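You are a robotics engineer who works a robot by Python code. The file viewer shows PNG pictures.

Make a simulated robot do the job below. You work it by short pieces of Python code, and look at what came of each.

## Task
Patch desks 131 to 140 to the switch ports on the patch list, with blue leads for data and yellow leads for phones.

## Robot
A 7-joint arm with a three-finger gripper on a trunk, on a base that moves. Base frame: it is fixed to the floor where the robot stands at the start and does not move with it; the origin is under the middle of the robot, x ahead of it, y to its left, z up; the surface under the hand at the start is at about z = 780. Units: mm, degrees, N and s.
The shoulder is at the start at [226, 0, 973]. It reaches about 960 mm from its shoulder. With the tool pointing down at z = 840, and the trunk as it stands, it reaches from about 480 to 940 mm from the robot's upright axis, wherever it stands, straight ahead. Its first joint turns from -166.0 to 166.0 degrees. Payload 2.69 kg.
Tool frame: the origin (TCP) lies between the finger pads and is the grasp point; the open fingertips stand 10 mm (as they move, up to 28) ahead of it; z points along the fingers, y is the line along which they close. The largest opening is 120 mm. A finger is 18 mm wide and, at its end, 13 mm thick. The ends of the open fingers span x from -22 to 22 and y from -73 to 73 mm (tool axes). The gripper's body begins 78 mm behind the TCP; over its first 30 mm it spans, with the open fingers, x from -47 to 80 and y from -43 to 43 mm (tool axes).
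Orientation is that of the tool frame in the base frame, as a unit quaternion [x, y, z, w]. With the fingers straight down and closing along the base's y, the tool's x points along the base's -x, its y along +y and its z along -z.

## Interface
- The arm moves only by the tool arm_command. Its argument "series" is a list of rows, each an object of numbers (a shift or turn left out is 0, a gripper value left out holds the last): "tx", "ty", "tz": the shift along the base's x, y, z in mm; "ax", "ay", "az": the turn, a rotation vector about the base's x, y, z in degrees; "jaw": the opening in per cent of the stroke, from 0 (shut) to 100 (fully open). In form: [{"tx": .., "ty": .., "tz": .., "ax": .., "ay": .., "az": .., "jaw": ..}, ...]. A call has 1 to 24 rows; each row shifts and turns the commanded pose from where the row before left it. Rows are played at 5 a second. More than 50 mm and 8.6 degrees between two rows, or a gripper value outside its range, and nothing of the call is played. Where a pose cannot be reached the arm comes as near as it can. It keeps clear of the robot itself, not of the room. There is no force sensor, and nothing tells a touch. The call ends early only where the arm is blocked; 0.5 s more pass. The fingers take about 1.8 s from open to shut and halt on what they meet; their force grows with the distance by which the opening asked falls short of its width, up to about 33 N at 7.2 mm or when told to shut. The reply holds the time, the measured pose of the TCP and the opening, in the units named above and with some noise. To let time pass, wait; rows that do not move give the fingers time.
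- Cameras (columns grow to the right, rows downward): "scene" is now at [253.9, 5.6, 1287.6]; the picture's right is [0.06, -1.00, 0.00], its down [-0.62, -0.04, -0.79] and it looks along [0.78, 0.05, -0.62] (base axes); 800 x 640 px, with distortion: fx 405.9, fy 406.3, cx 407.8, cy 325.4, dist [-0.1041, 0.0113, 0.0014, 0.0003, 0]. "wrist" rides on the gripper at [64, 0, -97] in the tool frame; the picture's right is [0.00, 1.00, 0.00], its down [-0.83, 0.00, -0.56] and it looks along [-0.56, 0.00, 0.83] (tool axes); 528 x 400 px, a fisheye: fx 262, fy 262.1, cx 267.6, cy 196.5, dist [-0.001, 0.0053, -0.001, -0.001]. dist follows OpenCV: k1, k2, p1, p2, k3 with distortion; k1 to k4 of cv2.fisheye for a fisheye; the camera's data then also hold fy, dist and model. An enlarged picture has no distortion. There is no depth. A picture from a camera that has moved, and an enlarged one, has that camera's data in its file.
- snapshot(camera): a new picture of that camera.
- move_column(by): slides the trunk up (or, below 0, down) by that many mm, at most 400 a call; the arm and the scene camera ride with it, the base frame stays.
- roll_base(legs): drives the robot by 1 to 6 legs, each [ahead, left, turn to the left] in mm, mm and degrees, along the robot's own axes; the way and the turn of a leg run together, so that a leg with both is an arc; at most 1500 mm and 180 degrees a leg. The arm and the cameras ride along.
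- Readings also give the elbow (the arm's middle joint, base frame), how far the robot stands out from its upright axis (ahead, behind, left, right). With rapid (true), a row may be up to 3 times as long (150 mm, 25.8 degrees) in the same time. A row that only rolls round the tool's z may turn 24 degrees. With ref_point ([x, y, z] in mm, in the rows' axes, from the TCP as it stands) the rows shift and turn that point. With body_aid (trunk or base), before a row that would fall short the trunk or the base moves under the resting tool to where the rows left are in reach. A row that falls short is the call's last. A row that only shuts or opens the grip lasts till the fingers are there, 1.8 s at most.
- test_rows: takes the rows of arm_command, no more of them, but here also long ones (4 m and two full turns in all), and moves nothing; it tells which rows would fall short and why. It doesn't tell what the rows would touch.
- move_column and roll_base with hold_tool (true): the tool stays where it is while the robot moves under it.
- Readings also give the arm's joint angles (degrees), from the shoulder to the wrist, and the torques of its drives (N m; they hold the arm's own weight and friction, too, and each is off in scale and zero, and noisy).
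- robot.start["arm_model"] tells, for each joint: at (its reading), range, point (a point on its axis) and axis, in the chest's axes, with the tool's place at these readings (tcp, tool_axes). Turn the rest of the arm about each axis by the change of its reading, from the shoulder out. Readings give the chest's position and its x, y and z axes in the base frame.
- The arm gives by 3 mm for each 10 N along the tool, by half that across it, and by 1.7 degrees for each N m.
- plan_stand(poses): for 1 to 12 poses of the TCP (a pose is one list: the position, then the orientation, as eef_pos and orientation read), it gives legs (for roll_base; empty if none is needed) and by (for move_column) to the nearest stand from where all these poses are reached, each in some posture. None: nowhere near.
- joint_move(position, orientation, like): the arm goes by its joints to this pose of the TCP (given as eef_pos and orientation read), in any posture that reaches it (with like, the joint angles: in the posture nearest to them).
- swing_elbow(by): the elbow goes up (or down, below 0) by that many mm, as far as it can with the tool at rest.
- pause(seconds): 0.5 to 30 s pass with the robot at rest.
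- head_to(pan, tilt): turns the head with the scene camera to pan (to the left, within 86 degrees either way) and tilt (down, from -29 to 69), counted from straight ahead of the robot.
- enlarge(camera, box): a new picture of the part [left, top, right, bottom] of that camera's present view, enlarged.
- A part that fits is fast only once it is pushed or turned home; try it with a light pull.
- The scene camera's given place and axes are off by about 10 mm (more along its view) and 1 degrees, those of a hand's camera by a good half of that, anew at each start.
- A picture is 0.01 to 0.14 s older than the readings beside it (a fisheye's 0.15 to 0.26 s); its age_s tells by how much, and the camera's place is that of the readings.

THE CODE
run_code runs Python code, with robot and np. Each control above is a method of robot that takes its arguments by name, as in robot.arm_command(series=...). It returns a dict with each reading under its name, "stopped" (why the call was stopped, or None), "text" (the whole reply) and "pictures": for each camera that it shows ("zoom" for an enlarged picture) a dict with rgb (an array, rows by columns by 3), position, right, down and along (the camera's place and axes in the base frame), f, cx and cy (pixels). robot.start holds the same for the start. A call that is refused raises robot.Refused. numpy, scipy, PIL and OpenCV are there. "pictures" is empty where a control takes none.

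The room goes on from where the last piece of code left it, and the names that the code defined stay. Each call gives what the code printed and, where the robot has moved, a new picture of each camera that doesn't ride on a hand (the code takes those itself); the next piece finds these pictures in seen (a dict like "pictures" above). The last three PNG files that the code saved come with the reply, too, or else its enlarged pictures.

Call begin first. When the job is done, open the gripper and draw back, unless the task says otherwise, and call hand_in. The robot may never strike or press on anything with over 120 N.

Request:
begin()

```text
The code runs in /workdir/runs/start0.
time: 0.0
eef_pos: [563.0, -48.2, 999.0]
orientation: [0.0, 1.0, 0.0, 0.001]
finger_gap: 120.1
joint angles: [70.9, 105.6, -55.1, 118.4, -57.7, 110.9, -121.4]
joint torques: [1.35, 20.44, 5.91, -3.01, -0.1, -0.12, 0.05]
elbow: [365.0, -312.8, 1092.2]
trunk travel left (down, up): [-550.0, 63.0]
robot x, y, heading: [-2.9, 0.4, -0.1]
stands out: [612.0, 306.0, 306.0, 380.0]
chest position: [126.1, -0.9, 972.5]
chest axes: [[1.0, 0.0, 0.0], [0.0, 1.0, 0.0], [0.0, 0.0, 1.0]]
head pan, tilt: [3.3, 38.2]
at 0 s; pictures: scene
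```

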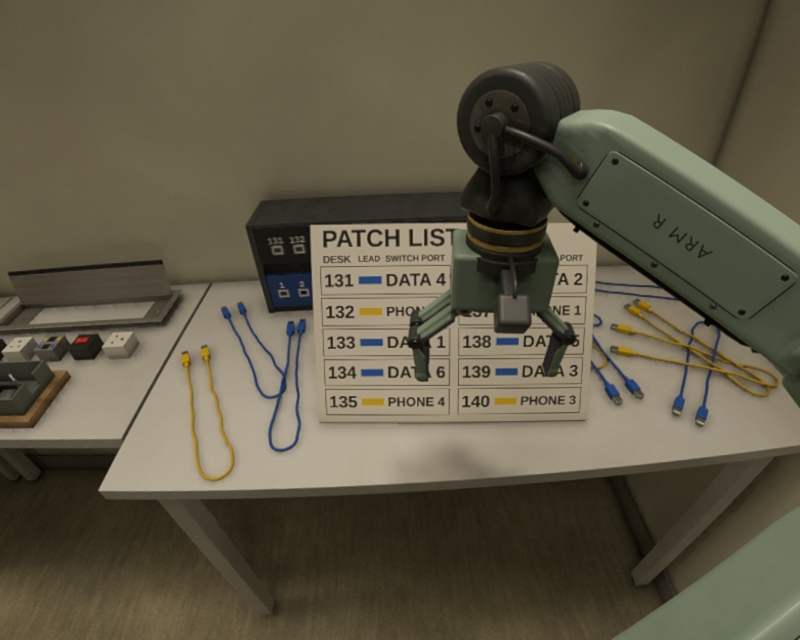

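```python
import json
s=robot.start
for k,v in s.items():
    if k not in('pictures',): print(k, v)
r=robot.snapshot(camera='wrist')
print(r['text'])
p=r['pictures']['wrist']
print({k:v for k,v in p.items() if k!='rgb'})
print({k:v for k,v in s['pictures']['scene'].items() if k!='rgb'})
from PIL import Image
Image.fromarray(p['rgb']).resize((1056,800),Image.LANCZOS).save('w.png')
```

```text
stopped None
text time: 0.0
eef_pos: [563.0, -48.2, 999.0]
orientation: [0.0, 1.0, 0.0, 0.001]
finger_gap: 120.1
joint angles: [70.9, 105.6, -55.1, 118.4, -57.7, 110.9, -121.4]
joint torques: [1.35, 20.44, 5.91, -3.01, -0.1, -0.12, 0.05]
elbow: [365.0, -312.8, 1092.2]
trunk travel left (down, up): [-550.0, 63.0]
robot x, y, heading: [-2.9, 0.4, -0.1]
stands out: [612.0, 306.0, 306.0, 380.0]
chest position: [126.1, -0.9, 972.5]
chest axes: [[1.0, 0.0, 0.0], [0.0, 1.0, 0.0], [0.0, 0.0, 1.0]]
head pan, tilt: [3.3, 38.2]
time 0.0
eef_pos [563.0, -48.2, 999.0]
orientation [0.0, 1.0, 0.0, 0.001]
finger_gap 120.1
joint angles [70.9, 105.6, -55.1, 118.4, -57.7, 110.9, -121.4]
joint torques [1.35, 20.44, 5.91, -3.01, -0.1, -0.12, 0.05]
elbow [365.0, -312.8, 1092.2]
trunk travel left (down, up) [-550.0, 63.0]
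robot x, y, heading [-2.9, 0.4, -0.1]
stands out [612.0, 306.0, 306.0, 380.0]
chest position [126.1, -0.9, 972.5]
chest axes [[1.0, 0.0, 0.0], [0.0, 1.0, 0.0], [0.0, 0.0, 1.0]]
head pan, tilt [3.3, 38.2]
arm_model {'at': [70.94, 105.62, -55.07, 118.4, -57.74, 110.86, -121.45], 'range': [[-164.0, 164.0], [-66.0, 124.0], [-147.0, 147.0], [2.0, 147.0], [-164.0, 164.0], [-115.0, 115.0], [-172.0, 172.0]], 'point': [[100.0, 0.0, 100.0], [100.0, 0.0, 0.0], [134.0, -98.3, 29.1], [238.8, -313.1, 116.4], [316.9, -242.7, 175.1], [436.3, -47.7, 262.5], [436.4, -47.6, 192.5]], 'axis': [[0.0, 0.0, -1.0], [-0.9452, -0.3265, 0.0], [0.3144, -0.9103, 0.2692], [-0.6132, 0.0217, 0.7896], [0.4878, 0.7966, 0.357], [-0.8527, 0.5224, -0.0005], [0.0009, 0.0005, -1.0]], 'slides': [False, False, False, False, False, False, False], 'tcp': [436.5, -47.5, 27.1], 'tool_axes': [[-1.0, 0.0009, -0.0009], [0.0009, 1.0, 0.0005], [0.0009, 0.0005, -1.0]]}
taken
{'position': array([ 498.6,  -48.1, 1098.5]), 'right': array([-2.4e-03,  1.0e+00,  6.0e-04]), 'down': array([0.8306, 0.0016, 0.5568]), 'along': array([ 0.5568,  0.0019, -0.8306]), 'f': 262.0, 'cx': 267.6, 'cy': 196.5, 'fy': 262.1, 'dist': array([-0.001 ,  0.0053, -0.001 , -0.001 ]), 'model': 'fisheye', 'age_s': 0.19}
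{'position': array([ 253.9,    5.6, 1287.6]), 'right': array([ 0.058 , -0.9983,  0.    ]), 'down': array([-0.6176, -0.0359, -0.7857]), 'along': array([ 0.7844,  0.0455, -0.6186]), 'f': 405.9, 'cx': 407.8, 'cy': 325.4, 'fy': 406.3, 'dist': array([-0.1041,  0.0113,  0.0014,  0.0003,  0.    ]), 'model': 'radial', 'age_s': 0.039}
at 0 s; pictures: w.png
```

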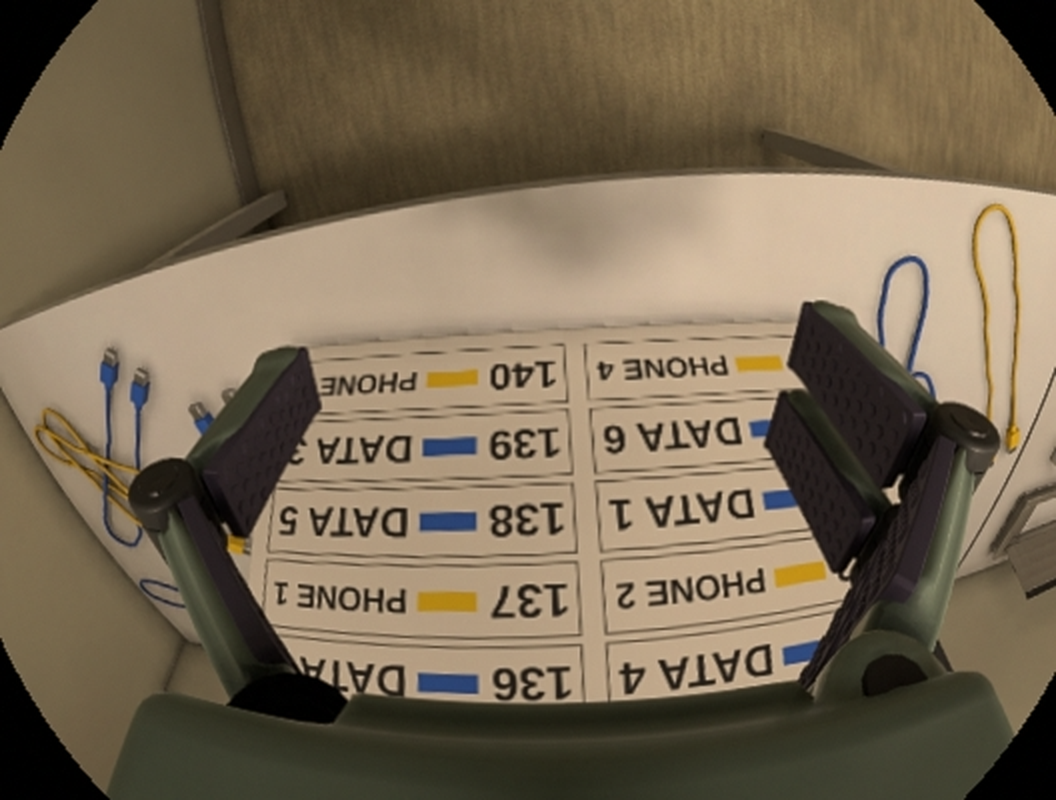

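```python
import numpy as np, cv2, time
from PIL import Image, ImageDraw
from scipy.spatial.transform import Rotation as Rot
np.set_printoptions(precision=2,suppress=True,linewidth=160)
ST={'r':robot.start}
def upd(r):
    if 'eef_pos' in r: ST['r']=r
    if r.get('stopped'): print('STOPPED',r['stopped'])
    return r
def pos(): return np.array(ST['r']['eef_pos'],float)
def ori(): return Rot.from_quat(ST['r']['orientation'])
def proj(p,X):
    X=np.atleast_2d(np.array(X,float))-p['position']
    c=np.stack([X@p['right'],X@p['down'],X@p['along']],1)
    fy=p.get('fy',p['f']); d=p.get('dist')
    if p.get('model')=='fisheye':
        r=np.hypot(c[:,0],c[:,1]); th=np.arctan2(r,c[:,2])
        td=th*(1+d[0]*th**2+d[1]*th**4+d[2]*th**6+d[3]*th**8)
        x=c[:,0]/np.maximum(r,1e-9)*td; y=c[:,1]/np.maximum(r,1e-9)*td
    else:
        x=c[:,0]/c[:,2]; y=c[:,1]/c[:,2]
        if d is not None and len(d)==5:
            r2=x*x+y*y; k=1+d[0]*r2+d[1]*r2**2+d[4]*r2**3
            x,y=x*k+2*d[2]*x*y+d[3]*(r2+2*x*x), y*k+d[2]*(r2+2*y*y)+2*d[3]*x*y
    return np.stack([x*p['f']+p['cx'],y*fy+p['cy']],1)
def ray(p,u,v):
    fy=p.get('fy',p['f']); d=p.get('dist')
    x=(u-p['cx'])/p['f']; y=(v-p['cy'])/fy
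    if p.get('model')=='fisheye':
        td=np.hypot(x,y); th=td
        for i in range(10): th=td/(1+d[0]*th**2+d[1]*th**4+d[2]*th**6+d[3]*th**8)
        s=np.sin(th)/max(td,1e-9); c=np.array([x*s,y*s,np.cos(th)])
    else:
        if d is not None and len(d)==5:
            x0,y0=x,y
            for i in range(30):
                r2=x*x+y*y; k=1+d[0]*r2+d[1]*r2**2+d[4]*r2**3
                x,y=(x0-2*d[2]*x*y-d[3]*(r2+2*x*x))/k,(y0-d[2]*(r2+2*y*y)-2*d[3]*x*y)/k
        c=np.array([x,y,1.])
    w=c[0]*p['right']+c[1]*p['down']+c[2]*p['along']
    return w/np.linalg.norm(w)
def hit(p,u,v,z=780,n=(0,0,1),P0=None):
    d=ray(p,u,v); n=np.array(n,float)
    if P0 is None: P0=np.array([0,0,z],float)
    t=((np.array(P0)-p['position'])@n)/(d@n)
    return p['position']+t*d
def tri(obs):
    A=np.zeros((3,3));b=np.zeros(3)
    for p,u,v in obs:
        d=ray(p,u,v);M=np.eye(3)-np.outer(d,d);A+=M;b+=M@p['position']
    X=np.linalg.solve(A,b)
    res=[float(np.linalg.norm(np.cross(X-p['position'],ray(p,u,v)))) for p,u,v in obs]
    return X,np.round(res,2)
def save(p,name,scale=1,rot=False):
    im=Image.fromarray(p['rgb'])
    if scale!=1: im=im.resize((int(im.width*scale),int(im.height*scale)),Image.LANCZOS)
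    if rot: im=im.rotate(180)
    im.save(name)
def snap(cam='wrist'):
    r=upd(robot.snapshot(camera=cam)); p=r['pictures'][cam]; p['tcp']=pos(); p['R']=ori(); return p
def zoom(cam,box):
    r=upd(robot.enlarge(camera=cam,box=[int(round(b)) for b in box])); p=r['pictures']['zoom']; p['tcp']=pos(); p['R']=ori(); return p
def rows_to(P0,R0,P,R,step=45,astep=8,jaw=None):
    d=np.array(P,float)-P0; rv=(R*R0.inv()).as_rotvec(degrees=True)
    n=max(1,int(np.ceil(max(np.linalg.norm(d)/step,np.linalg.norm(rv)/astep))))
    row=dict(tx=d[0]/n,ty=d[1]/n,tz=d[2]/n,ax=rv[0]/n,ay=rv[1]/n,az=rv[2]/n)
    row={k:float(v) for k,v in row.items()}
    if jaw is not None: row['jaw']=float(jaw)
    return [dict(row) for i in range(n)]
def show():
    r=ST['r']; print('t',r['time'],'pos',r['eef_pos'],'q',r['orientation'],'gap',r['finger_gap'],'J',r['joint angles'],'elbow',r['elbow'])
r=upd(robot.move_column(by=60)); print(r['text'])
r=upd(robot.arm_command(series=rows_to(pos(),ori(),[520,-330,1100],ori())))
print(r['text'])
```

```text
time: 1.3
eef_pos: [562.4, -47.1, 1059.0]
orientation: [0.001, 1.0, 0.0, 0.0]
finger_gap: 120.1
joint angles: [70.9, 105.3, -55.2, 118.7, -58.0, 110.8, -121.3]
joint torques: [1.05, 21.18, 6.33, -3.27, 0.06, 0.01, 0.02]
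elbow: [364.5, -314.0, 1151.4]
trunk travel left (down, up): [-610.0, 3.0]
robot x, y, heading: [-2.9, 0.4, -0.1]
stands out: [612.0, 306.0, 306.0, 380.0]
chest position: [125.8, 0.3, 1035.5]
chest axes: [[1.0, 0.0, -0.0002], [0.0, 1.0, 0.0], [0.0002, 0.0, 1.0]]
head pan, tilt: [3.3, 38.2]
time: 3.2
eef_pos: [518.9, -326.9, 1100.6]
orientation: [0.0, 1.0, 0.003, 0.0]
finger_gap: 120.1
joint angles: [99.8, 109.4, -60.3, 96.0, -64.9, 115.4, -172.8]
joint torques: [1.28, 24.63, 6.39, -2.06, -0.16, -0.12, 0.08]
elbow: [200.4, -334.6, 1165.9]
out of reach, approached as far as the arm can: row 7 (row 7: joint 6, 7 at its end (1 is at the shoulder); short by 5.0 mm and 0.0 degrees)
joints allow a turn about the tool's z of: [10.0, 0.0]
trunk travel left (down, up): [-610.0, 3.0]
robot x, y, heading: [-2.9, 0.4, -0.1]
stands out: [567.0, 306.0, 306.0, 411.0]
chest position: [124.7, -0.1, 1031.7]
chest axes: [[1.0, 0.0001, -0.0001], [-0.0001, 1.0, -0.0001], [0.0001, 0.0001, 1.0]]
head pan, tilt: [3.3, 38.2]
at 3 s; pictures: scene
```

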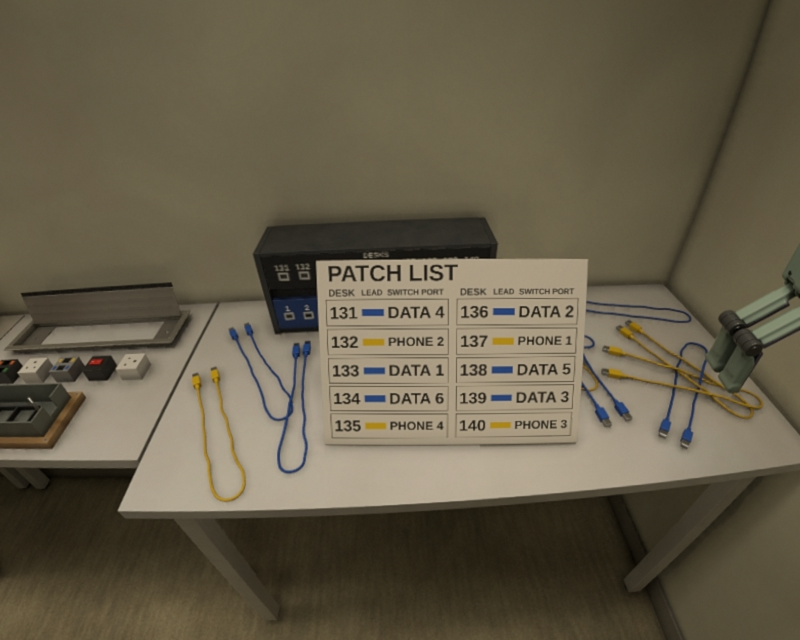

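```python
S0=seen['scene']
a=zoom('scene',[160,200,400,520]);save(a,'a.png')
b=zoom('scene',[540,250,800,470]);save(b,'b.png')
c=zoom('scene',[290,200,610,470]);save(c,'c.png')
print(a['rgb'].shape,{k:v for k,v in a.items() if k!='rgb'})
for n,uv in dict(bl=(324,444),br=(577,443),tfl=(119,513),tfr=(800,470),tbl=(219,303),tbr=(668,285),rackbl=(274,334)).items(): print(n,hit(S0,*uv))
```

```text
(640, 800, 3) {'position': array([ 254. ,    5.8, 1347. ]), 'right': array([ 0.06, -1.  ,  0.  ]), 'down': array([-0.62, -0.04, -0.79]), 'along': array([ 0.78,  0.05, -0.62]), 'f': 763.7, 'cx': 656.8, 'cy': 249.3, 'age_s': 0.019, 'tcp': array([ 518.9, -326.9, 1100.6]), 'R': Rotation.from_matrix(array([[-1.  ,  0.  ,  0.  ],
                            [ 0.  ,  1.  ,  0.01],
                            [ 0.  ,  0.01, -1.  ]]))}
bl [646.93 168.18 780.  ]
br [ 670.49 -255.44  780.  ]
tfl [495.29 453.68 780.  ]
tfr [ 617.91 -639.68  780.  ]
tbl [1035.93  522.61  780.  ]
tbr [1192.93 -650.89  780.  ]
rackbl [924.86 342.84 780.  ]
at 3 s; pictures: a.png, b.png, c.png
```

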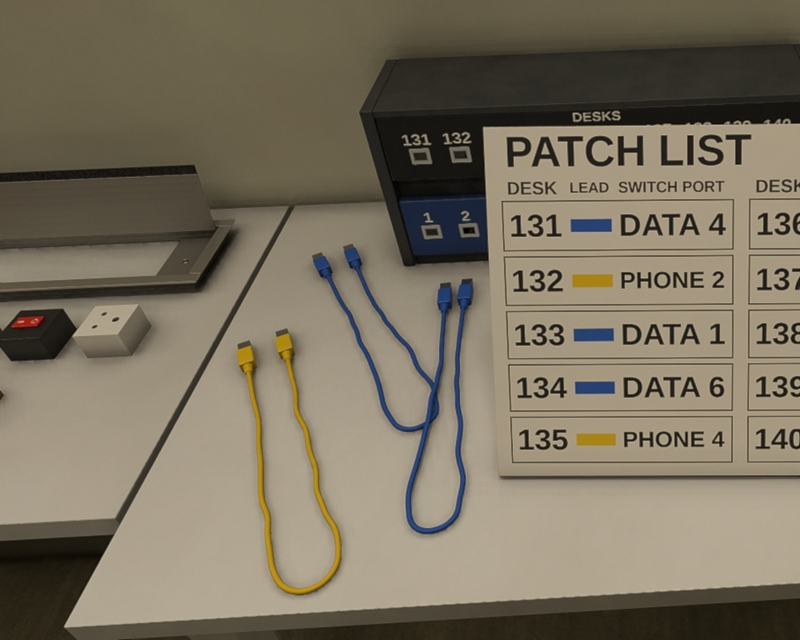

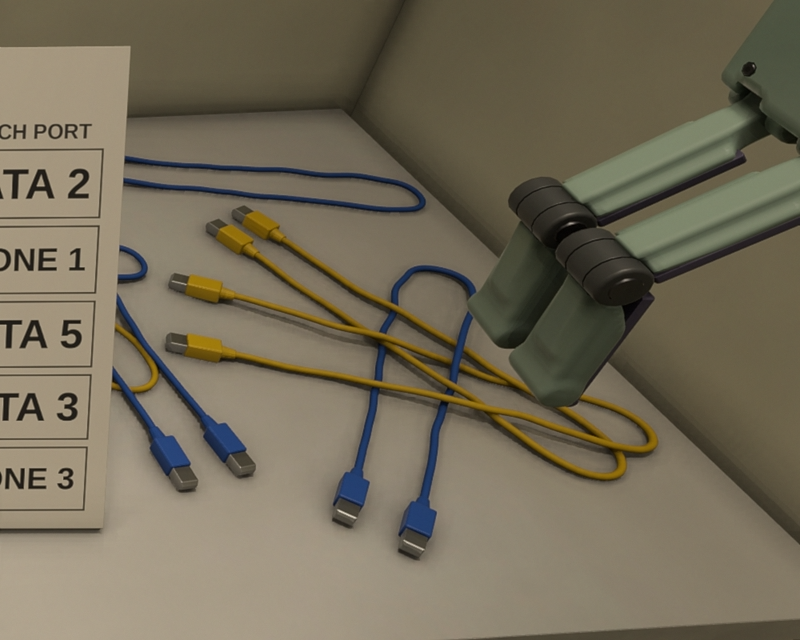

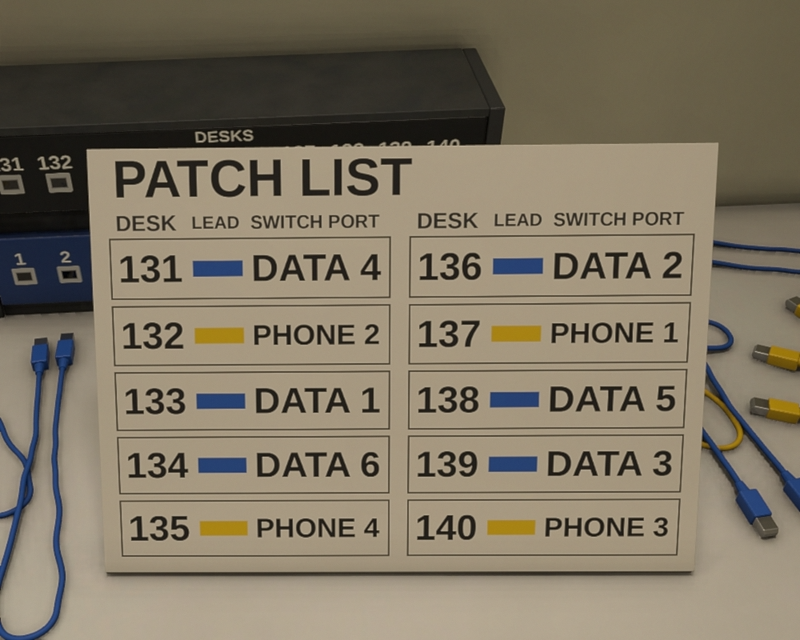

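```python
bl=hit(c,107,574,780); br=hit(c,693,571,780); print(bl,br,np.linalg.norm(bl-br))
for z in (950,980,1000,1020,1040):
    tl=hit(c,87,149,z); tr=hit(c,718,142,z); print(z,tl,tr,np.linalg.norm(tl-tr),np.linalg.norm(tl-bl))
Sa=robot.start['pictures']['scene']
print(tri([(Sa,311,225),(S0,317,261)]))
for z in (900,930,950,980):
    print(z,hit(a,361,110,z),hit(a,388,60,z),hit(c,504,107,z),hit(c,475,48,z))
print(hit(a,402,266,780))
```

```text
[644.72 165.2  780.  ] [ 671.72 -255.25  780.  ] 421.308338673568
950 [955.06 229.73 950.  ] [ 999.74 -321.99  950.  ] 553.5259581862307 359.6808631592439
980 [902.08 212.81 980.  ] [ 943.39 -297.22  980.  ] 511.6978001368934 329.39122924468336
1000 [ 866.76  201.52 1000.  ] [ 905.82 -280.71 1000.  ] 483.81236143733526 314.675377563419
1020 [ 831.45  190.24 1020.  ] [ 868.25 -264.2  1020.  ] 455.9269227377769 305.1095034294058
1040 [ 796.13  178.96 1040.  ] [ 830.68 -247.68 1040.  ] 428.04148403821875 301.18470980130866
(array([ 788.72,  176.18, 1043.89]), array([0.41, 0.41]))
900 [1076.19  418.29  900.  ] [1220.72  433.6   900.  ] [1157.88 -160.33  900.  ] [1310.21 -143.91  900.  ]
930 [1021.01  390.6   930.  ] [1155.84  404.89  930.  ] [1097.21 -149.18  930.  ] [1239.32 -133.87  930.  ]
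950 [984.22 372.15 950.  ] [1112.59  385.75  950.  ] [1056.77 -141.75  950.  ] [1192.06 -127.17  950.  ]
980 [929.04 344.46 980.  ] [1047.71  357.04  980.  ] [ 996.11 -130.6   980.  ] [1121.18 -117.12  980.  ]
[924.01 342.64 780.  ]
at 3 s; pictures: none, as the robot has not moved
```

```python
r=upd(robot.head_to(pan=70,tilt=45)); save(r['pictures']['scene'],'a.png')
r=upd(robot.head_to(pan=-70,tilt=45)); save(r['pictures']['scene'],'b.png')
r=upd(robot.head_to(pan=0,tilt=65));
```

```text
Traceback (most recent call last):
  File "code5", line 2, in <module>
    r=upd(robot.head_to(pan=70,tilt=45)); save(r['pictures']['scene'],'a.png')
                                               ~~~~~~~~~~~~~^^^^^^^^^
KeyError: 'scene'
at 5 s; pictures: scene
```

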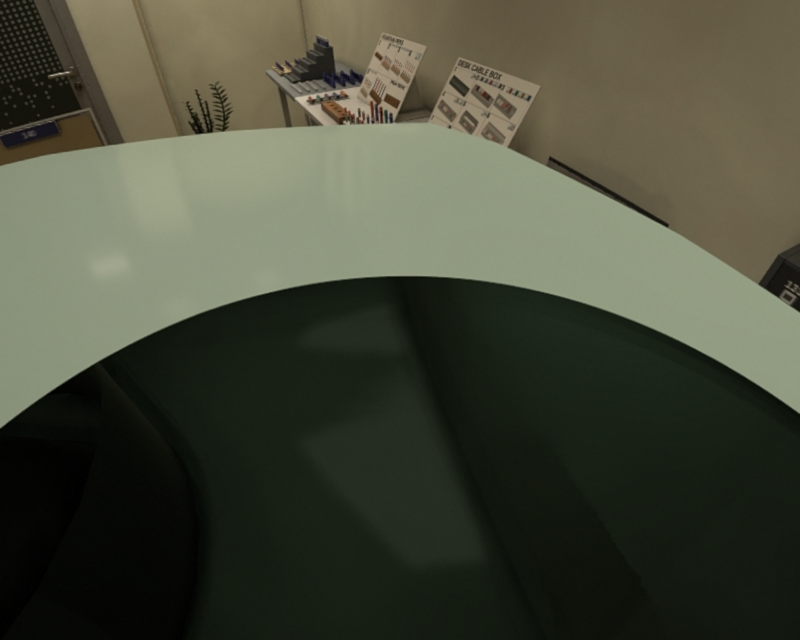

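```python
r=upd(robot.head_to(pan=40,tilt=35)); save(snap('scene'),'a.png')
r=upd(robot.head_to(pan=-45,tilt=35)); save(snap('scene'),'b.png')
r=upd(robot.head_to(pan=0,tilt=65));
```

```text
at 10 s; pictures: scene, a.png, b.png
```

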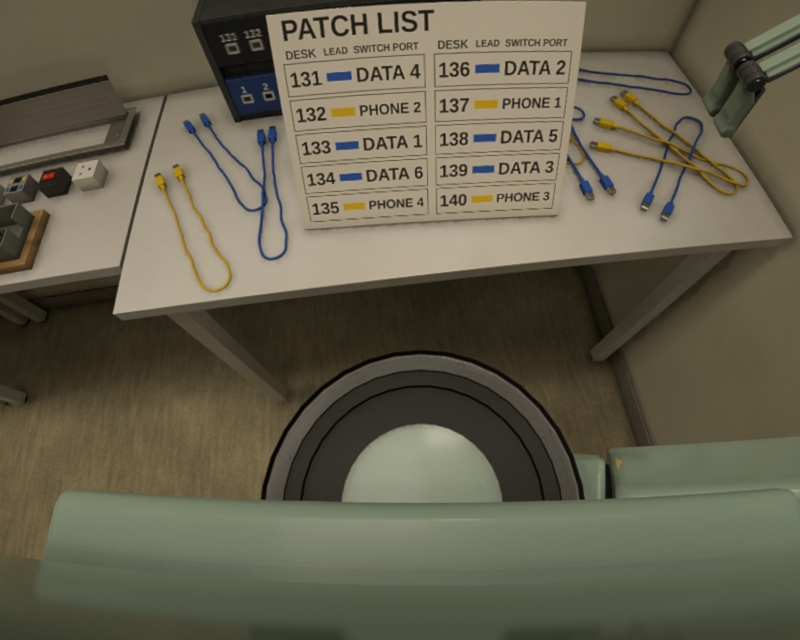

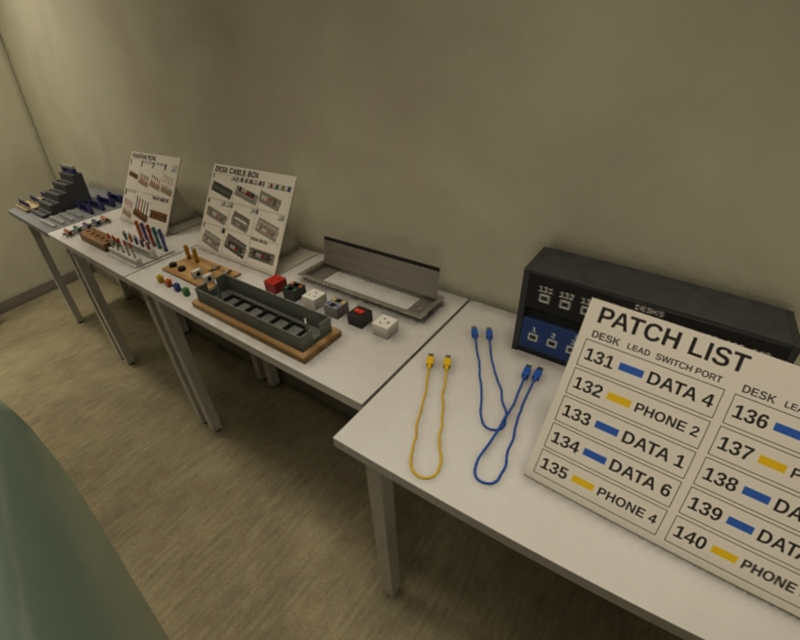

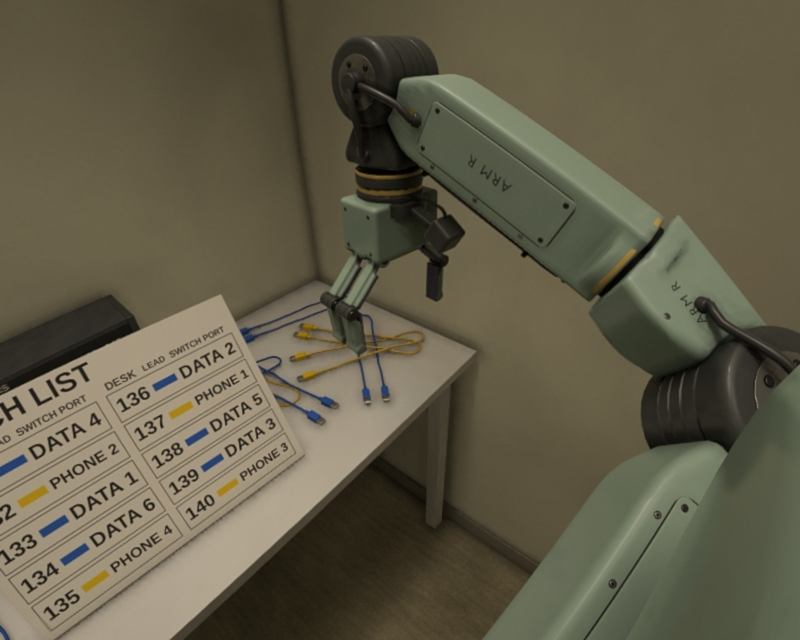

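```python
RD=Rot.from_quat([0,1,0,0])
r=upd(robot.head_to(pan=0,tilt=38))
rows=rows_to(pos(),ori(),[650,-100,1130],RD)+rows_to(np.array([650,-100,1130.]),RD,[870,-30,1130],RD)
t=robot.test_rows(series=rows); print(t['text'])
```

```text
would fall short: row 12 (row 12: joint 6, 7 at its end (1 is at the shoulder); short by 4.0 mm and 0.0 degrees; no clear posture reaches the last pose from here; it does with the base 100.0 mm ahead and 0.0 to the left; it does with the tool turned by [0.0, -15.0, 0.0] degrees about the base axes; with body_aid the robot looks for a place from which the rows are in reach)
at 11 s; pictures: scene
```

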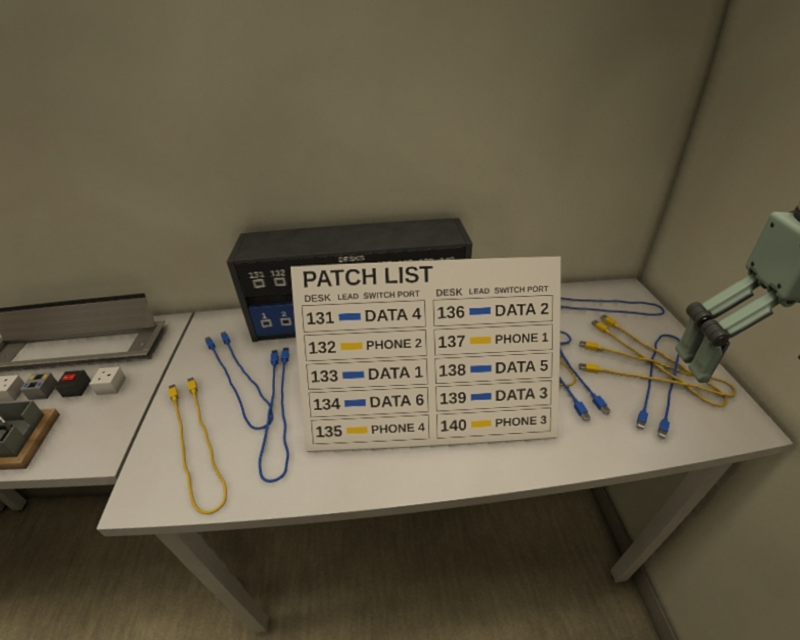

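```python
AM=robot.start['arm_model']
AT=np.array(AM['at']);PT=np.array(AM['point']);AX=np.array(AM['axis']);AX=AX/np.linalg.norm(AX,axis=1)[:,None];RNG=np.array(AM['range'])
TA=Rot.from_matrix(np.array(AM['tool_axes']).T).as_matrix()
def fkc(q):
    R=np.eye(3);t=np.zeros(3);pts=[];axs=[]
    for i in range(7):
        pts.append(R@PT[i]+t);axs.append(R@AX[i])
        Ri=Rot.from_rotvec(AX[i]*np.radians(q[i]-AT[i])).as_matrix()
        t=R@(PT[i]-Ri@PT[i])+t;R=R@Ri
    return R@np.array(AM['tcp'])+t,R@TA,np.array(pts),np.array(axs)
def chest():
    return np.array(ST['r']['chest position']),np.array(ST['r']['chest axes']).T
def fk(q,ch=None):
    c,C=ch or chest();p,R,pts,axs=fkc(q)
    return C@p+c,C@R,pts@C.T+c,axs@C.T
print(fk(ST['r']['joint angles'])[0],pos())
def go(P,R=None,step=45,astep=8,jaw=None,**kw):
    R=R if R is not None else ori()
    rows=rows_to(pos(),ori(),P,R,step,astep,jaw)
    for i in range(0,len(rows),24):
        r=upd(robot.arm_command(series=rows[i:i+24],**kw))
        for l in r['text'].split('\n'):
            if 'short' in l or 'block' in l or 'reach' in l: print('!!',l)
        if r.get('stopped'): break
    return r
go([520,-100,1120],RD); show()
r=upd(robot.roll_base(legs=[[120,0,0]])); print(r['text'])
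go([870,-30,1120],RD); show()
W1=snap(); save(W1,'a.png',2,True)
```

```text
[ 518.28 -325.09 1100.77] [ 519.  -326.6 1100.5]
t 12.8 pos [521.7, -98.0, 1119.8] q [0.001, 1.0, -0.002, 0.001] gap 120.1 J [84.5, 112.9, -49.1, 114.9, -49.1, 112.6, -132.4] elbow [283.6, -318.5, 1196.0]
time: 14.3
eef_pos: [642.3, -97.9, 1118.0]
orientation: [-0.001, 1.0, 0.0, 0.001]
finger_gap: 120.1
joint angles: [84.6, 112.8, -49.2, 114.8, -49.1, 112.5, -132.6]
joint torques: [1.51, 18.35, 4.79, -3.56, -0.08, -0.08, 0.08]
elbow: [403.8, -316.8, 1196.3]
trunk travel left (down, up): [-611.0, 2.0]
robot x, y, heading: [116.6, 1.9, -0.0]
stands out: [573.0, 306.0, 306.0, 394.0]
chest position: [246.0, 0.1, 1034.3]
chest axes: [[1.0, 0.0014, -0.0002], [-0.0014, 1.0, 0.0], [0.0002, 0.0, 1.0]]
head pan, tilt: [-0.1, 38.0]
t 16.0 pos [869.2, -29.6, 1118.9] q [0.0, 1.0, 0.0, -0.002] gap 120.1 J [46.0, 116.5, -72.0, 74.7, -67.0, 112.8, -142.3] elbow [591.1, -204.4, 1203.3]
at 16 s; pictures: scene, a.png
```

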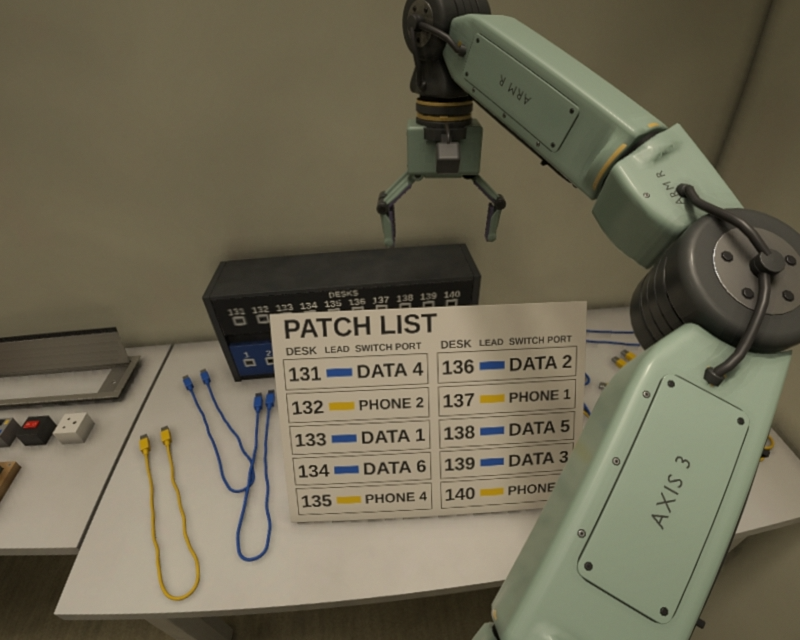

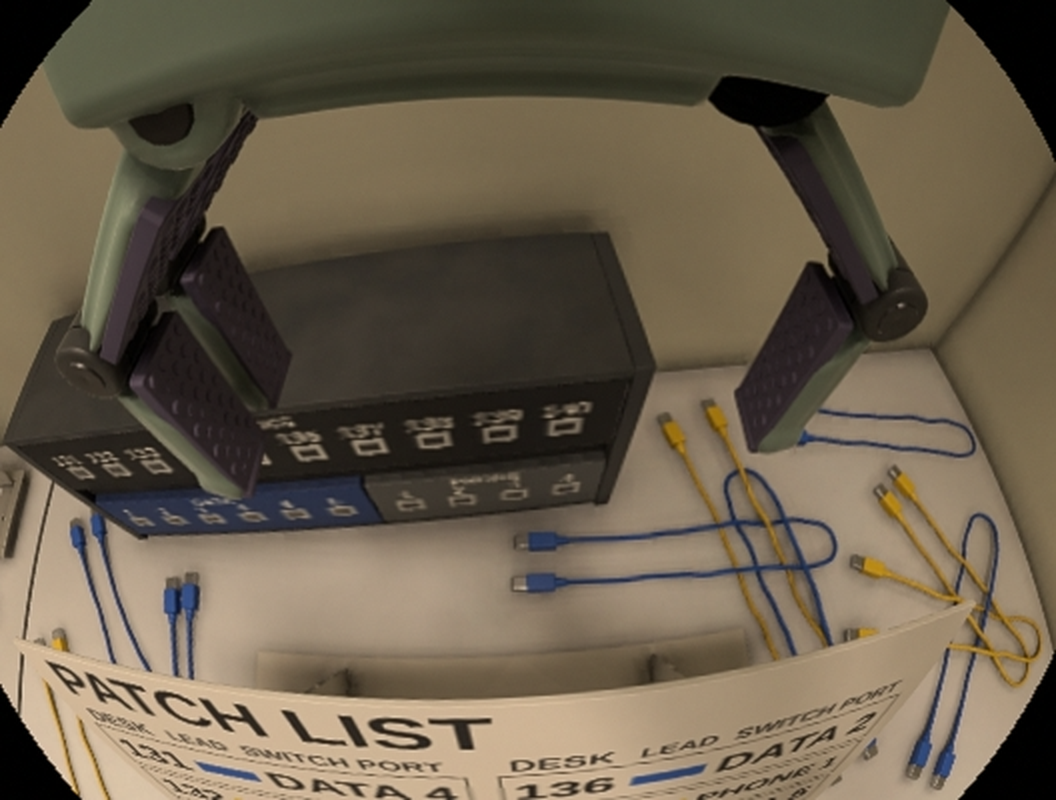

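```python
a=zoom('wrist',[215,110,345,210]);save(a,'a.png',1.5,True)
b=zoom('wrist',[215,85,295,145]);save(b,'b.png',1.5,True)
c=zoom('scene',[110,350,290,494]);save(c,'c.png')
print(a['rgb'].shape,{k:v for k,v in a.items() if k!='rgb'})
```

```text
(528, 528, 3) {'position': array([ 804.2,  -32.4, 1216.4]), 'right': array([-0.01,  1.  ,  0.  ]), 'down': array([0.83, 0.01, 0.55]), 'along': array([ 0.55,  0.  , -0.83]), 'f': 1000.6, 'cx': 211.4, 'cy': 414.1, 'age_s': 0.183, 'tcp': array([ 869.2,  -29.6, 1118.9]), 'R': Rotation.from_matrix(array([[-1.,  0., -0.],
                            [ 0.,  1.,  0.],
                            [ 0.,  0., -1.]]))}
at 16 s; pictures: a.png, b.png, c.png
```

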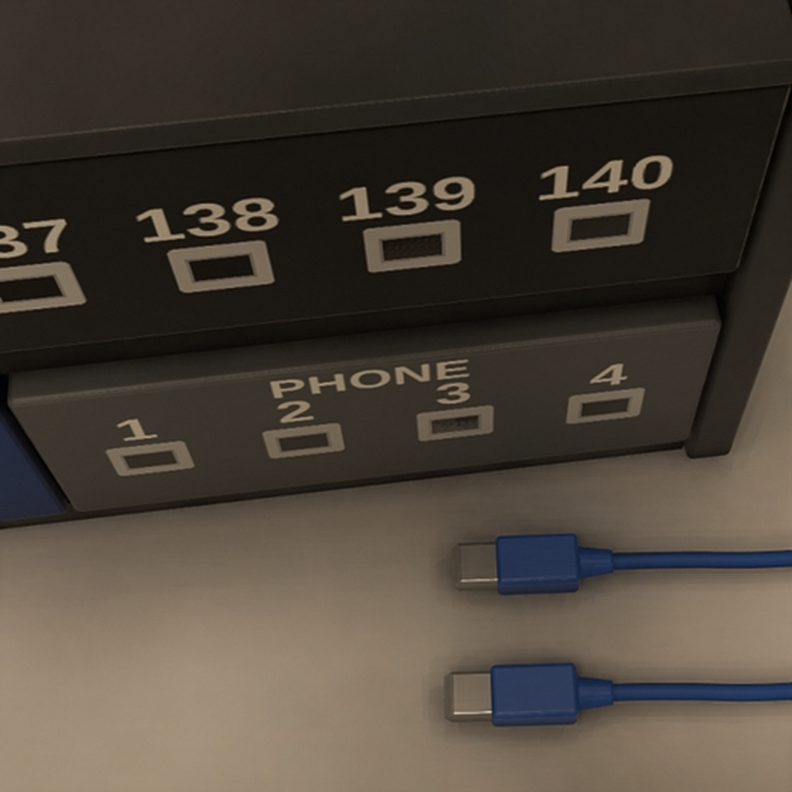

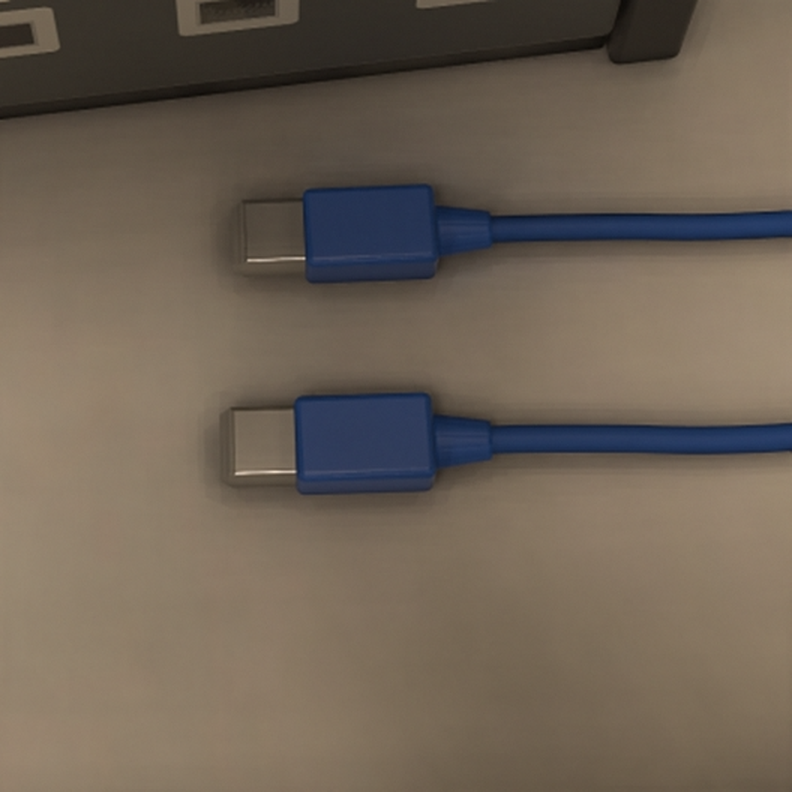

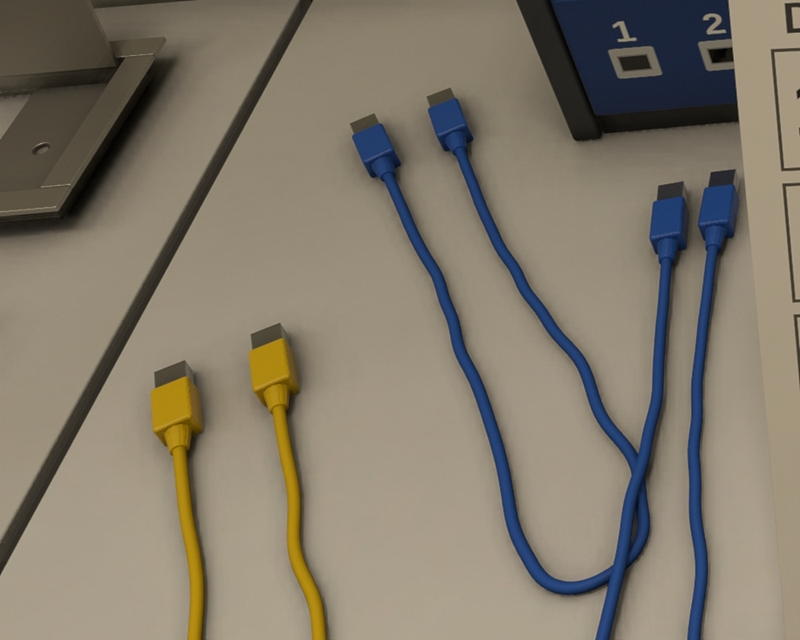

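```python
def topdown(p,x0,x1,y0,y1,z=780,res=1.0,grid=100):
    xs=np.arange(x1,x0,-res);ys=np.arange(y1,y0,-res)
    Y,X=np.meshgrid(ys,xs)
    P=np.stack([X.ravel(),Y.ravel(),np.full(X.size,z)],1)
    uv=proj(p,P).astype(np.float32)
    D=P-p['position'];D/=np.linalg.norm(D,axis=1)[:,None]
    uv[(D@p['along'])<(0.45 if p.get('model')!='fisheye' else 0.2)]=-10
    im=cv2.remap(np.ascontiguousarray(p['rgb']),uv[:,0].reshape(X.shape),uv[:,1].reshape(X.shape),cv2.INTER_CUBIC)
    im=Image.fromarray(im)
    if grid:
        d=ImageDraw.Draw(im,'RGBA')
        for x in np.arange(np.ceil(x0/grid)*grid,x1,grid): v=(x1-x)/res;d.line([0,v,im.width,v],fill=(255,0,0,70));d.text((2,v),str(int(x)),fill=(255,0,0))
        for y in np.arange(np.ceil(y0/grid)*grid,y1,grid): u=(y1-y)/res;d.line([u,0,u,im.height],fill=(255,0,0,70));d.text((u+2,2),str(int(y)),fill=(255,0,0))
    return im
upd(robot.head_to(pan=35,tilt=38)); SL=snap('scene')
topdown(SL,400,1200,0,1300).save('a.png')
topdown(W1,500,1250,-700,550).save('b.png')
upd(robot.head_to(pan=85,tilt=10)); save(snap('scene'),'c.png')
upd(robot.head_to(pan=20,tilt=38))
```

```text
at 21 s; pictures: scene, a.png, b.png, c.png
```

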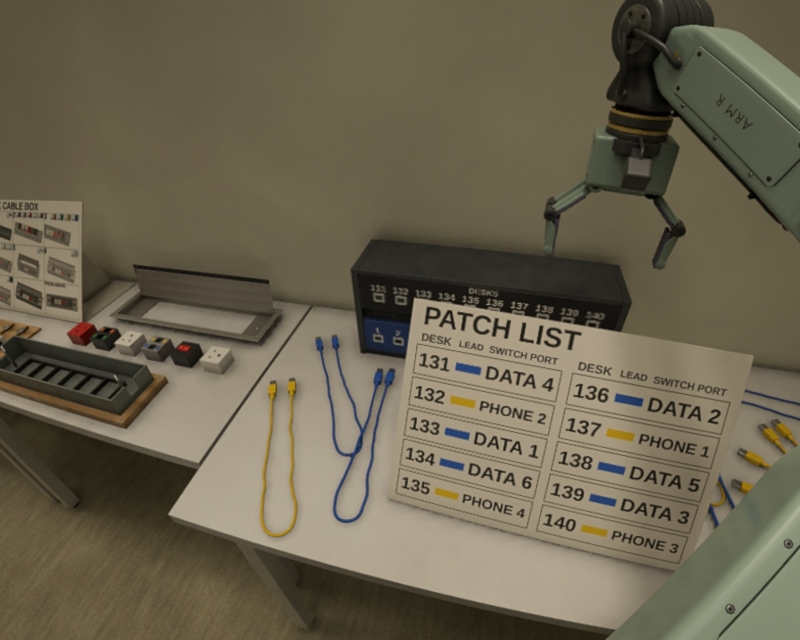

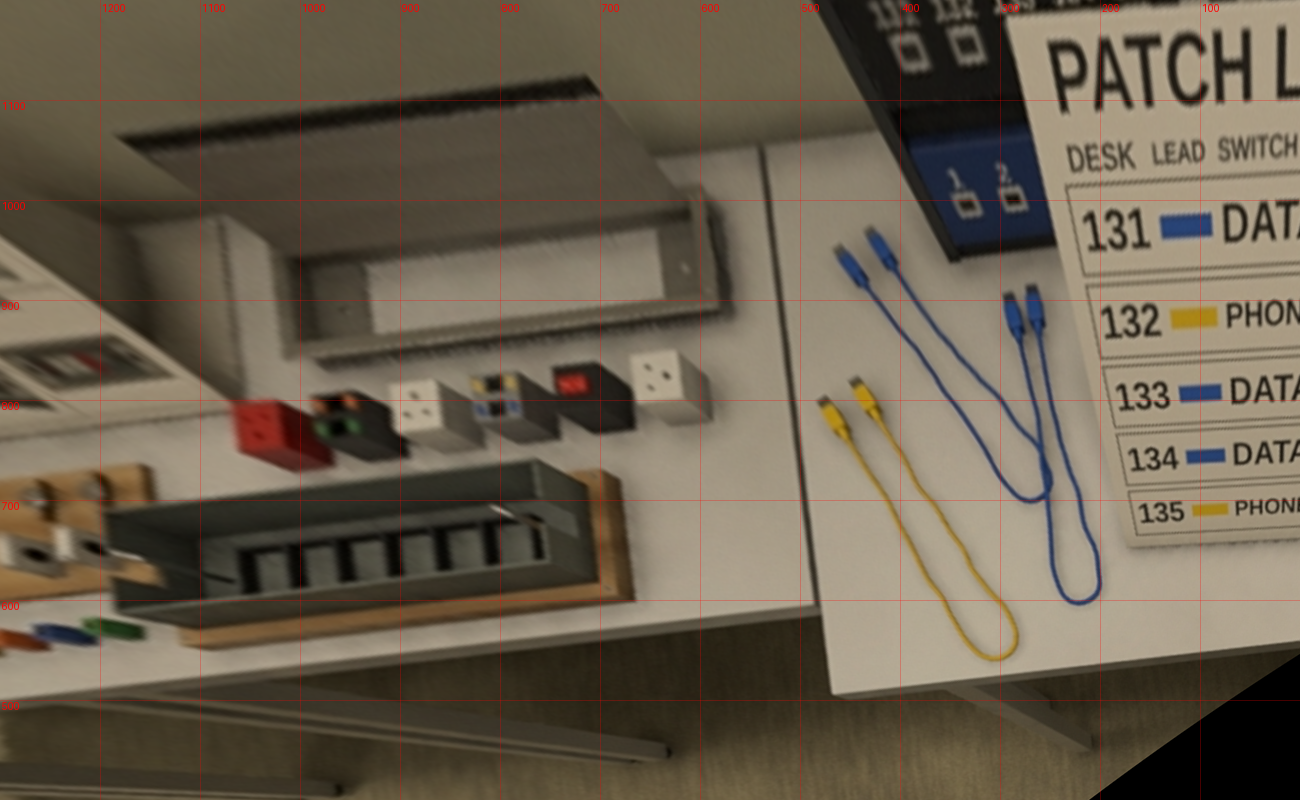

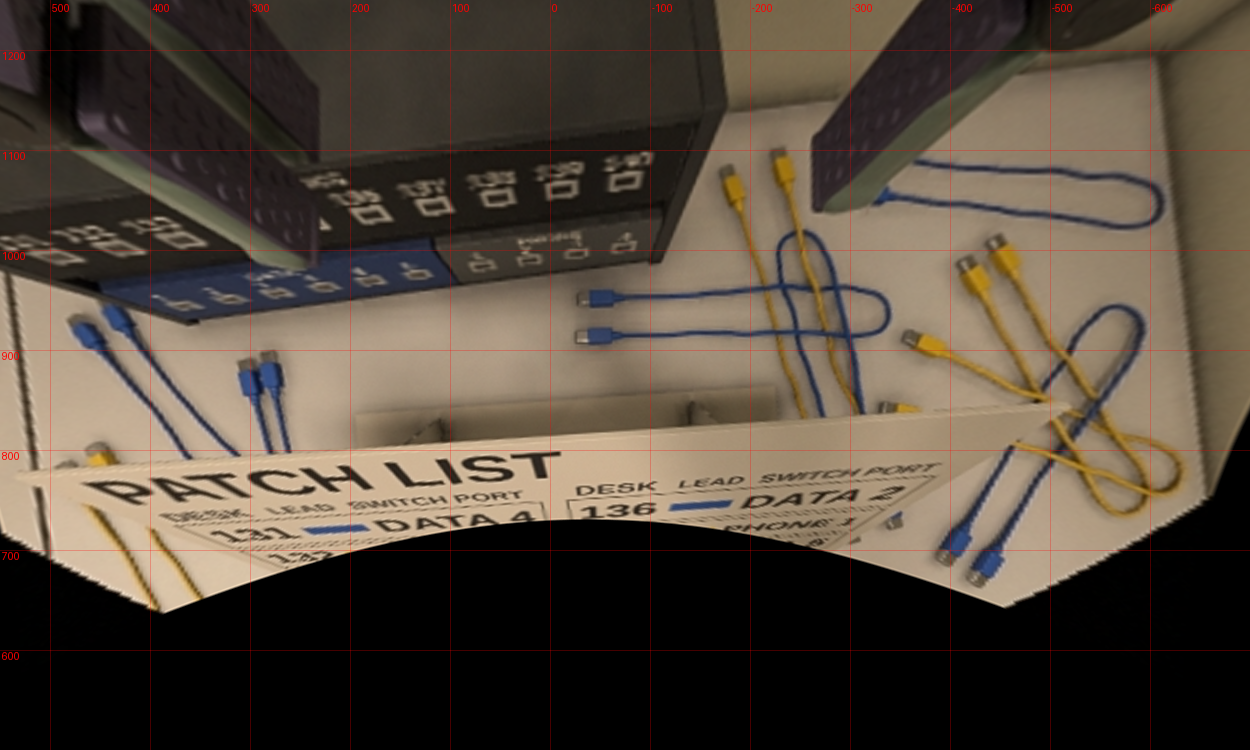

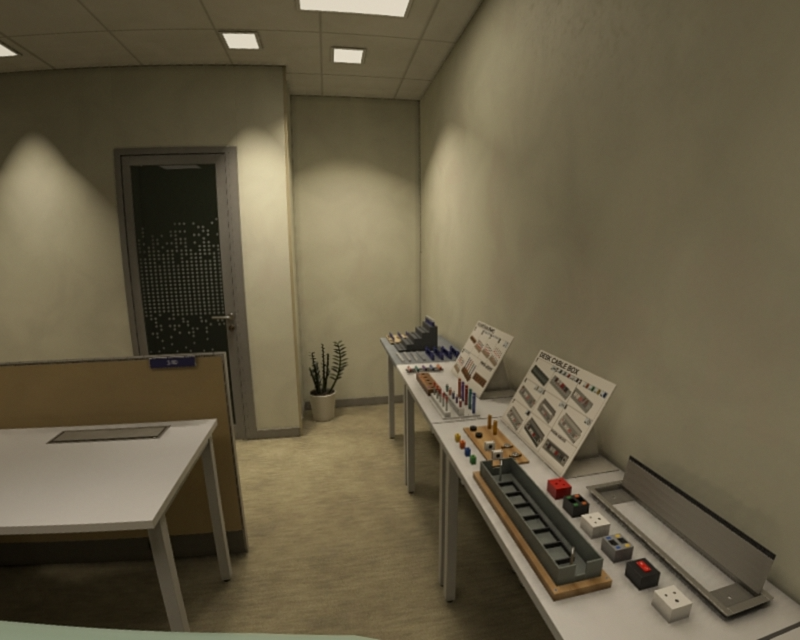

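```python
def unrot(x,y,s=2,W=528,H=400): return ((W*s-1-x+0.5)/s-0.5,(H*s-1-y+0.5)/s-0.5)
go([760,100,1120],RD); show(); W2=snap(); save(W2,'a.png',2,True)
go([760,-170,1120],RD); show(); W3=snap(); save(W3,'b.png',2,True)
go([620,-40,1120],RD); show(); W4=snap(); save(W4,'c.png',2,True)
upd(robot.head_to(pan=0,tilt=38))
```

```text
t 22.0 pos [762.4, 101.9, 1123.3] q [0.002, 1.0, -0.002, -0.001] gap 120.1 J [44.3, 120.9, -66.1, 95.2, -55.3, 107.6, -116.7] elbow [587.9, -184.3, 1232.9]
t 23.8 pos [758.7, -171.7, 1119.0] q [0.0, 1.0, 0.003, -0.002] gap 120.1 J [73.8, 112.2, -61.6, 92.2, -63.7, 115.3, -149.9] elbow [468.2, -304.2, 1185.0]
t 25.2 pos [620.1, -40.1, 1119.3] q [0.001, 1.0, -0.004, 0.003] gap 120.1 J [79.4, 114.0, -45.5, 119.9, -44.7, 110.8, -120.8] elbow [430.2, -306.3, 1204.3]
at 26 s; pictures: scene, a.png, b.png, c.png
```

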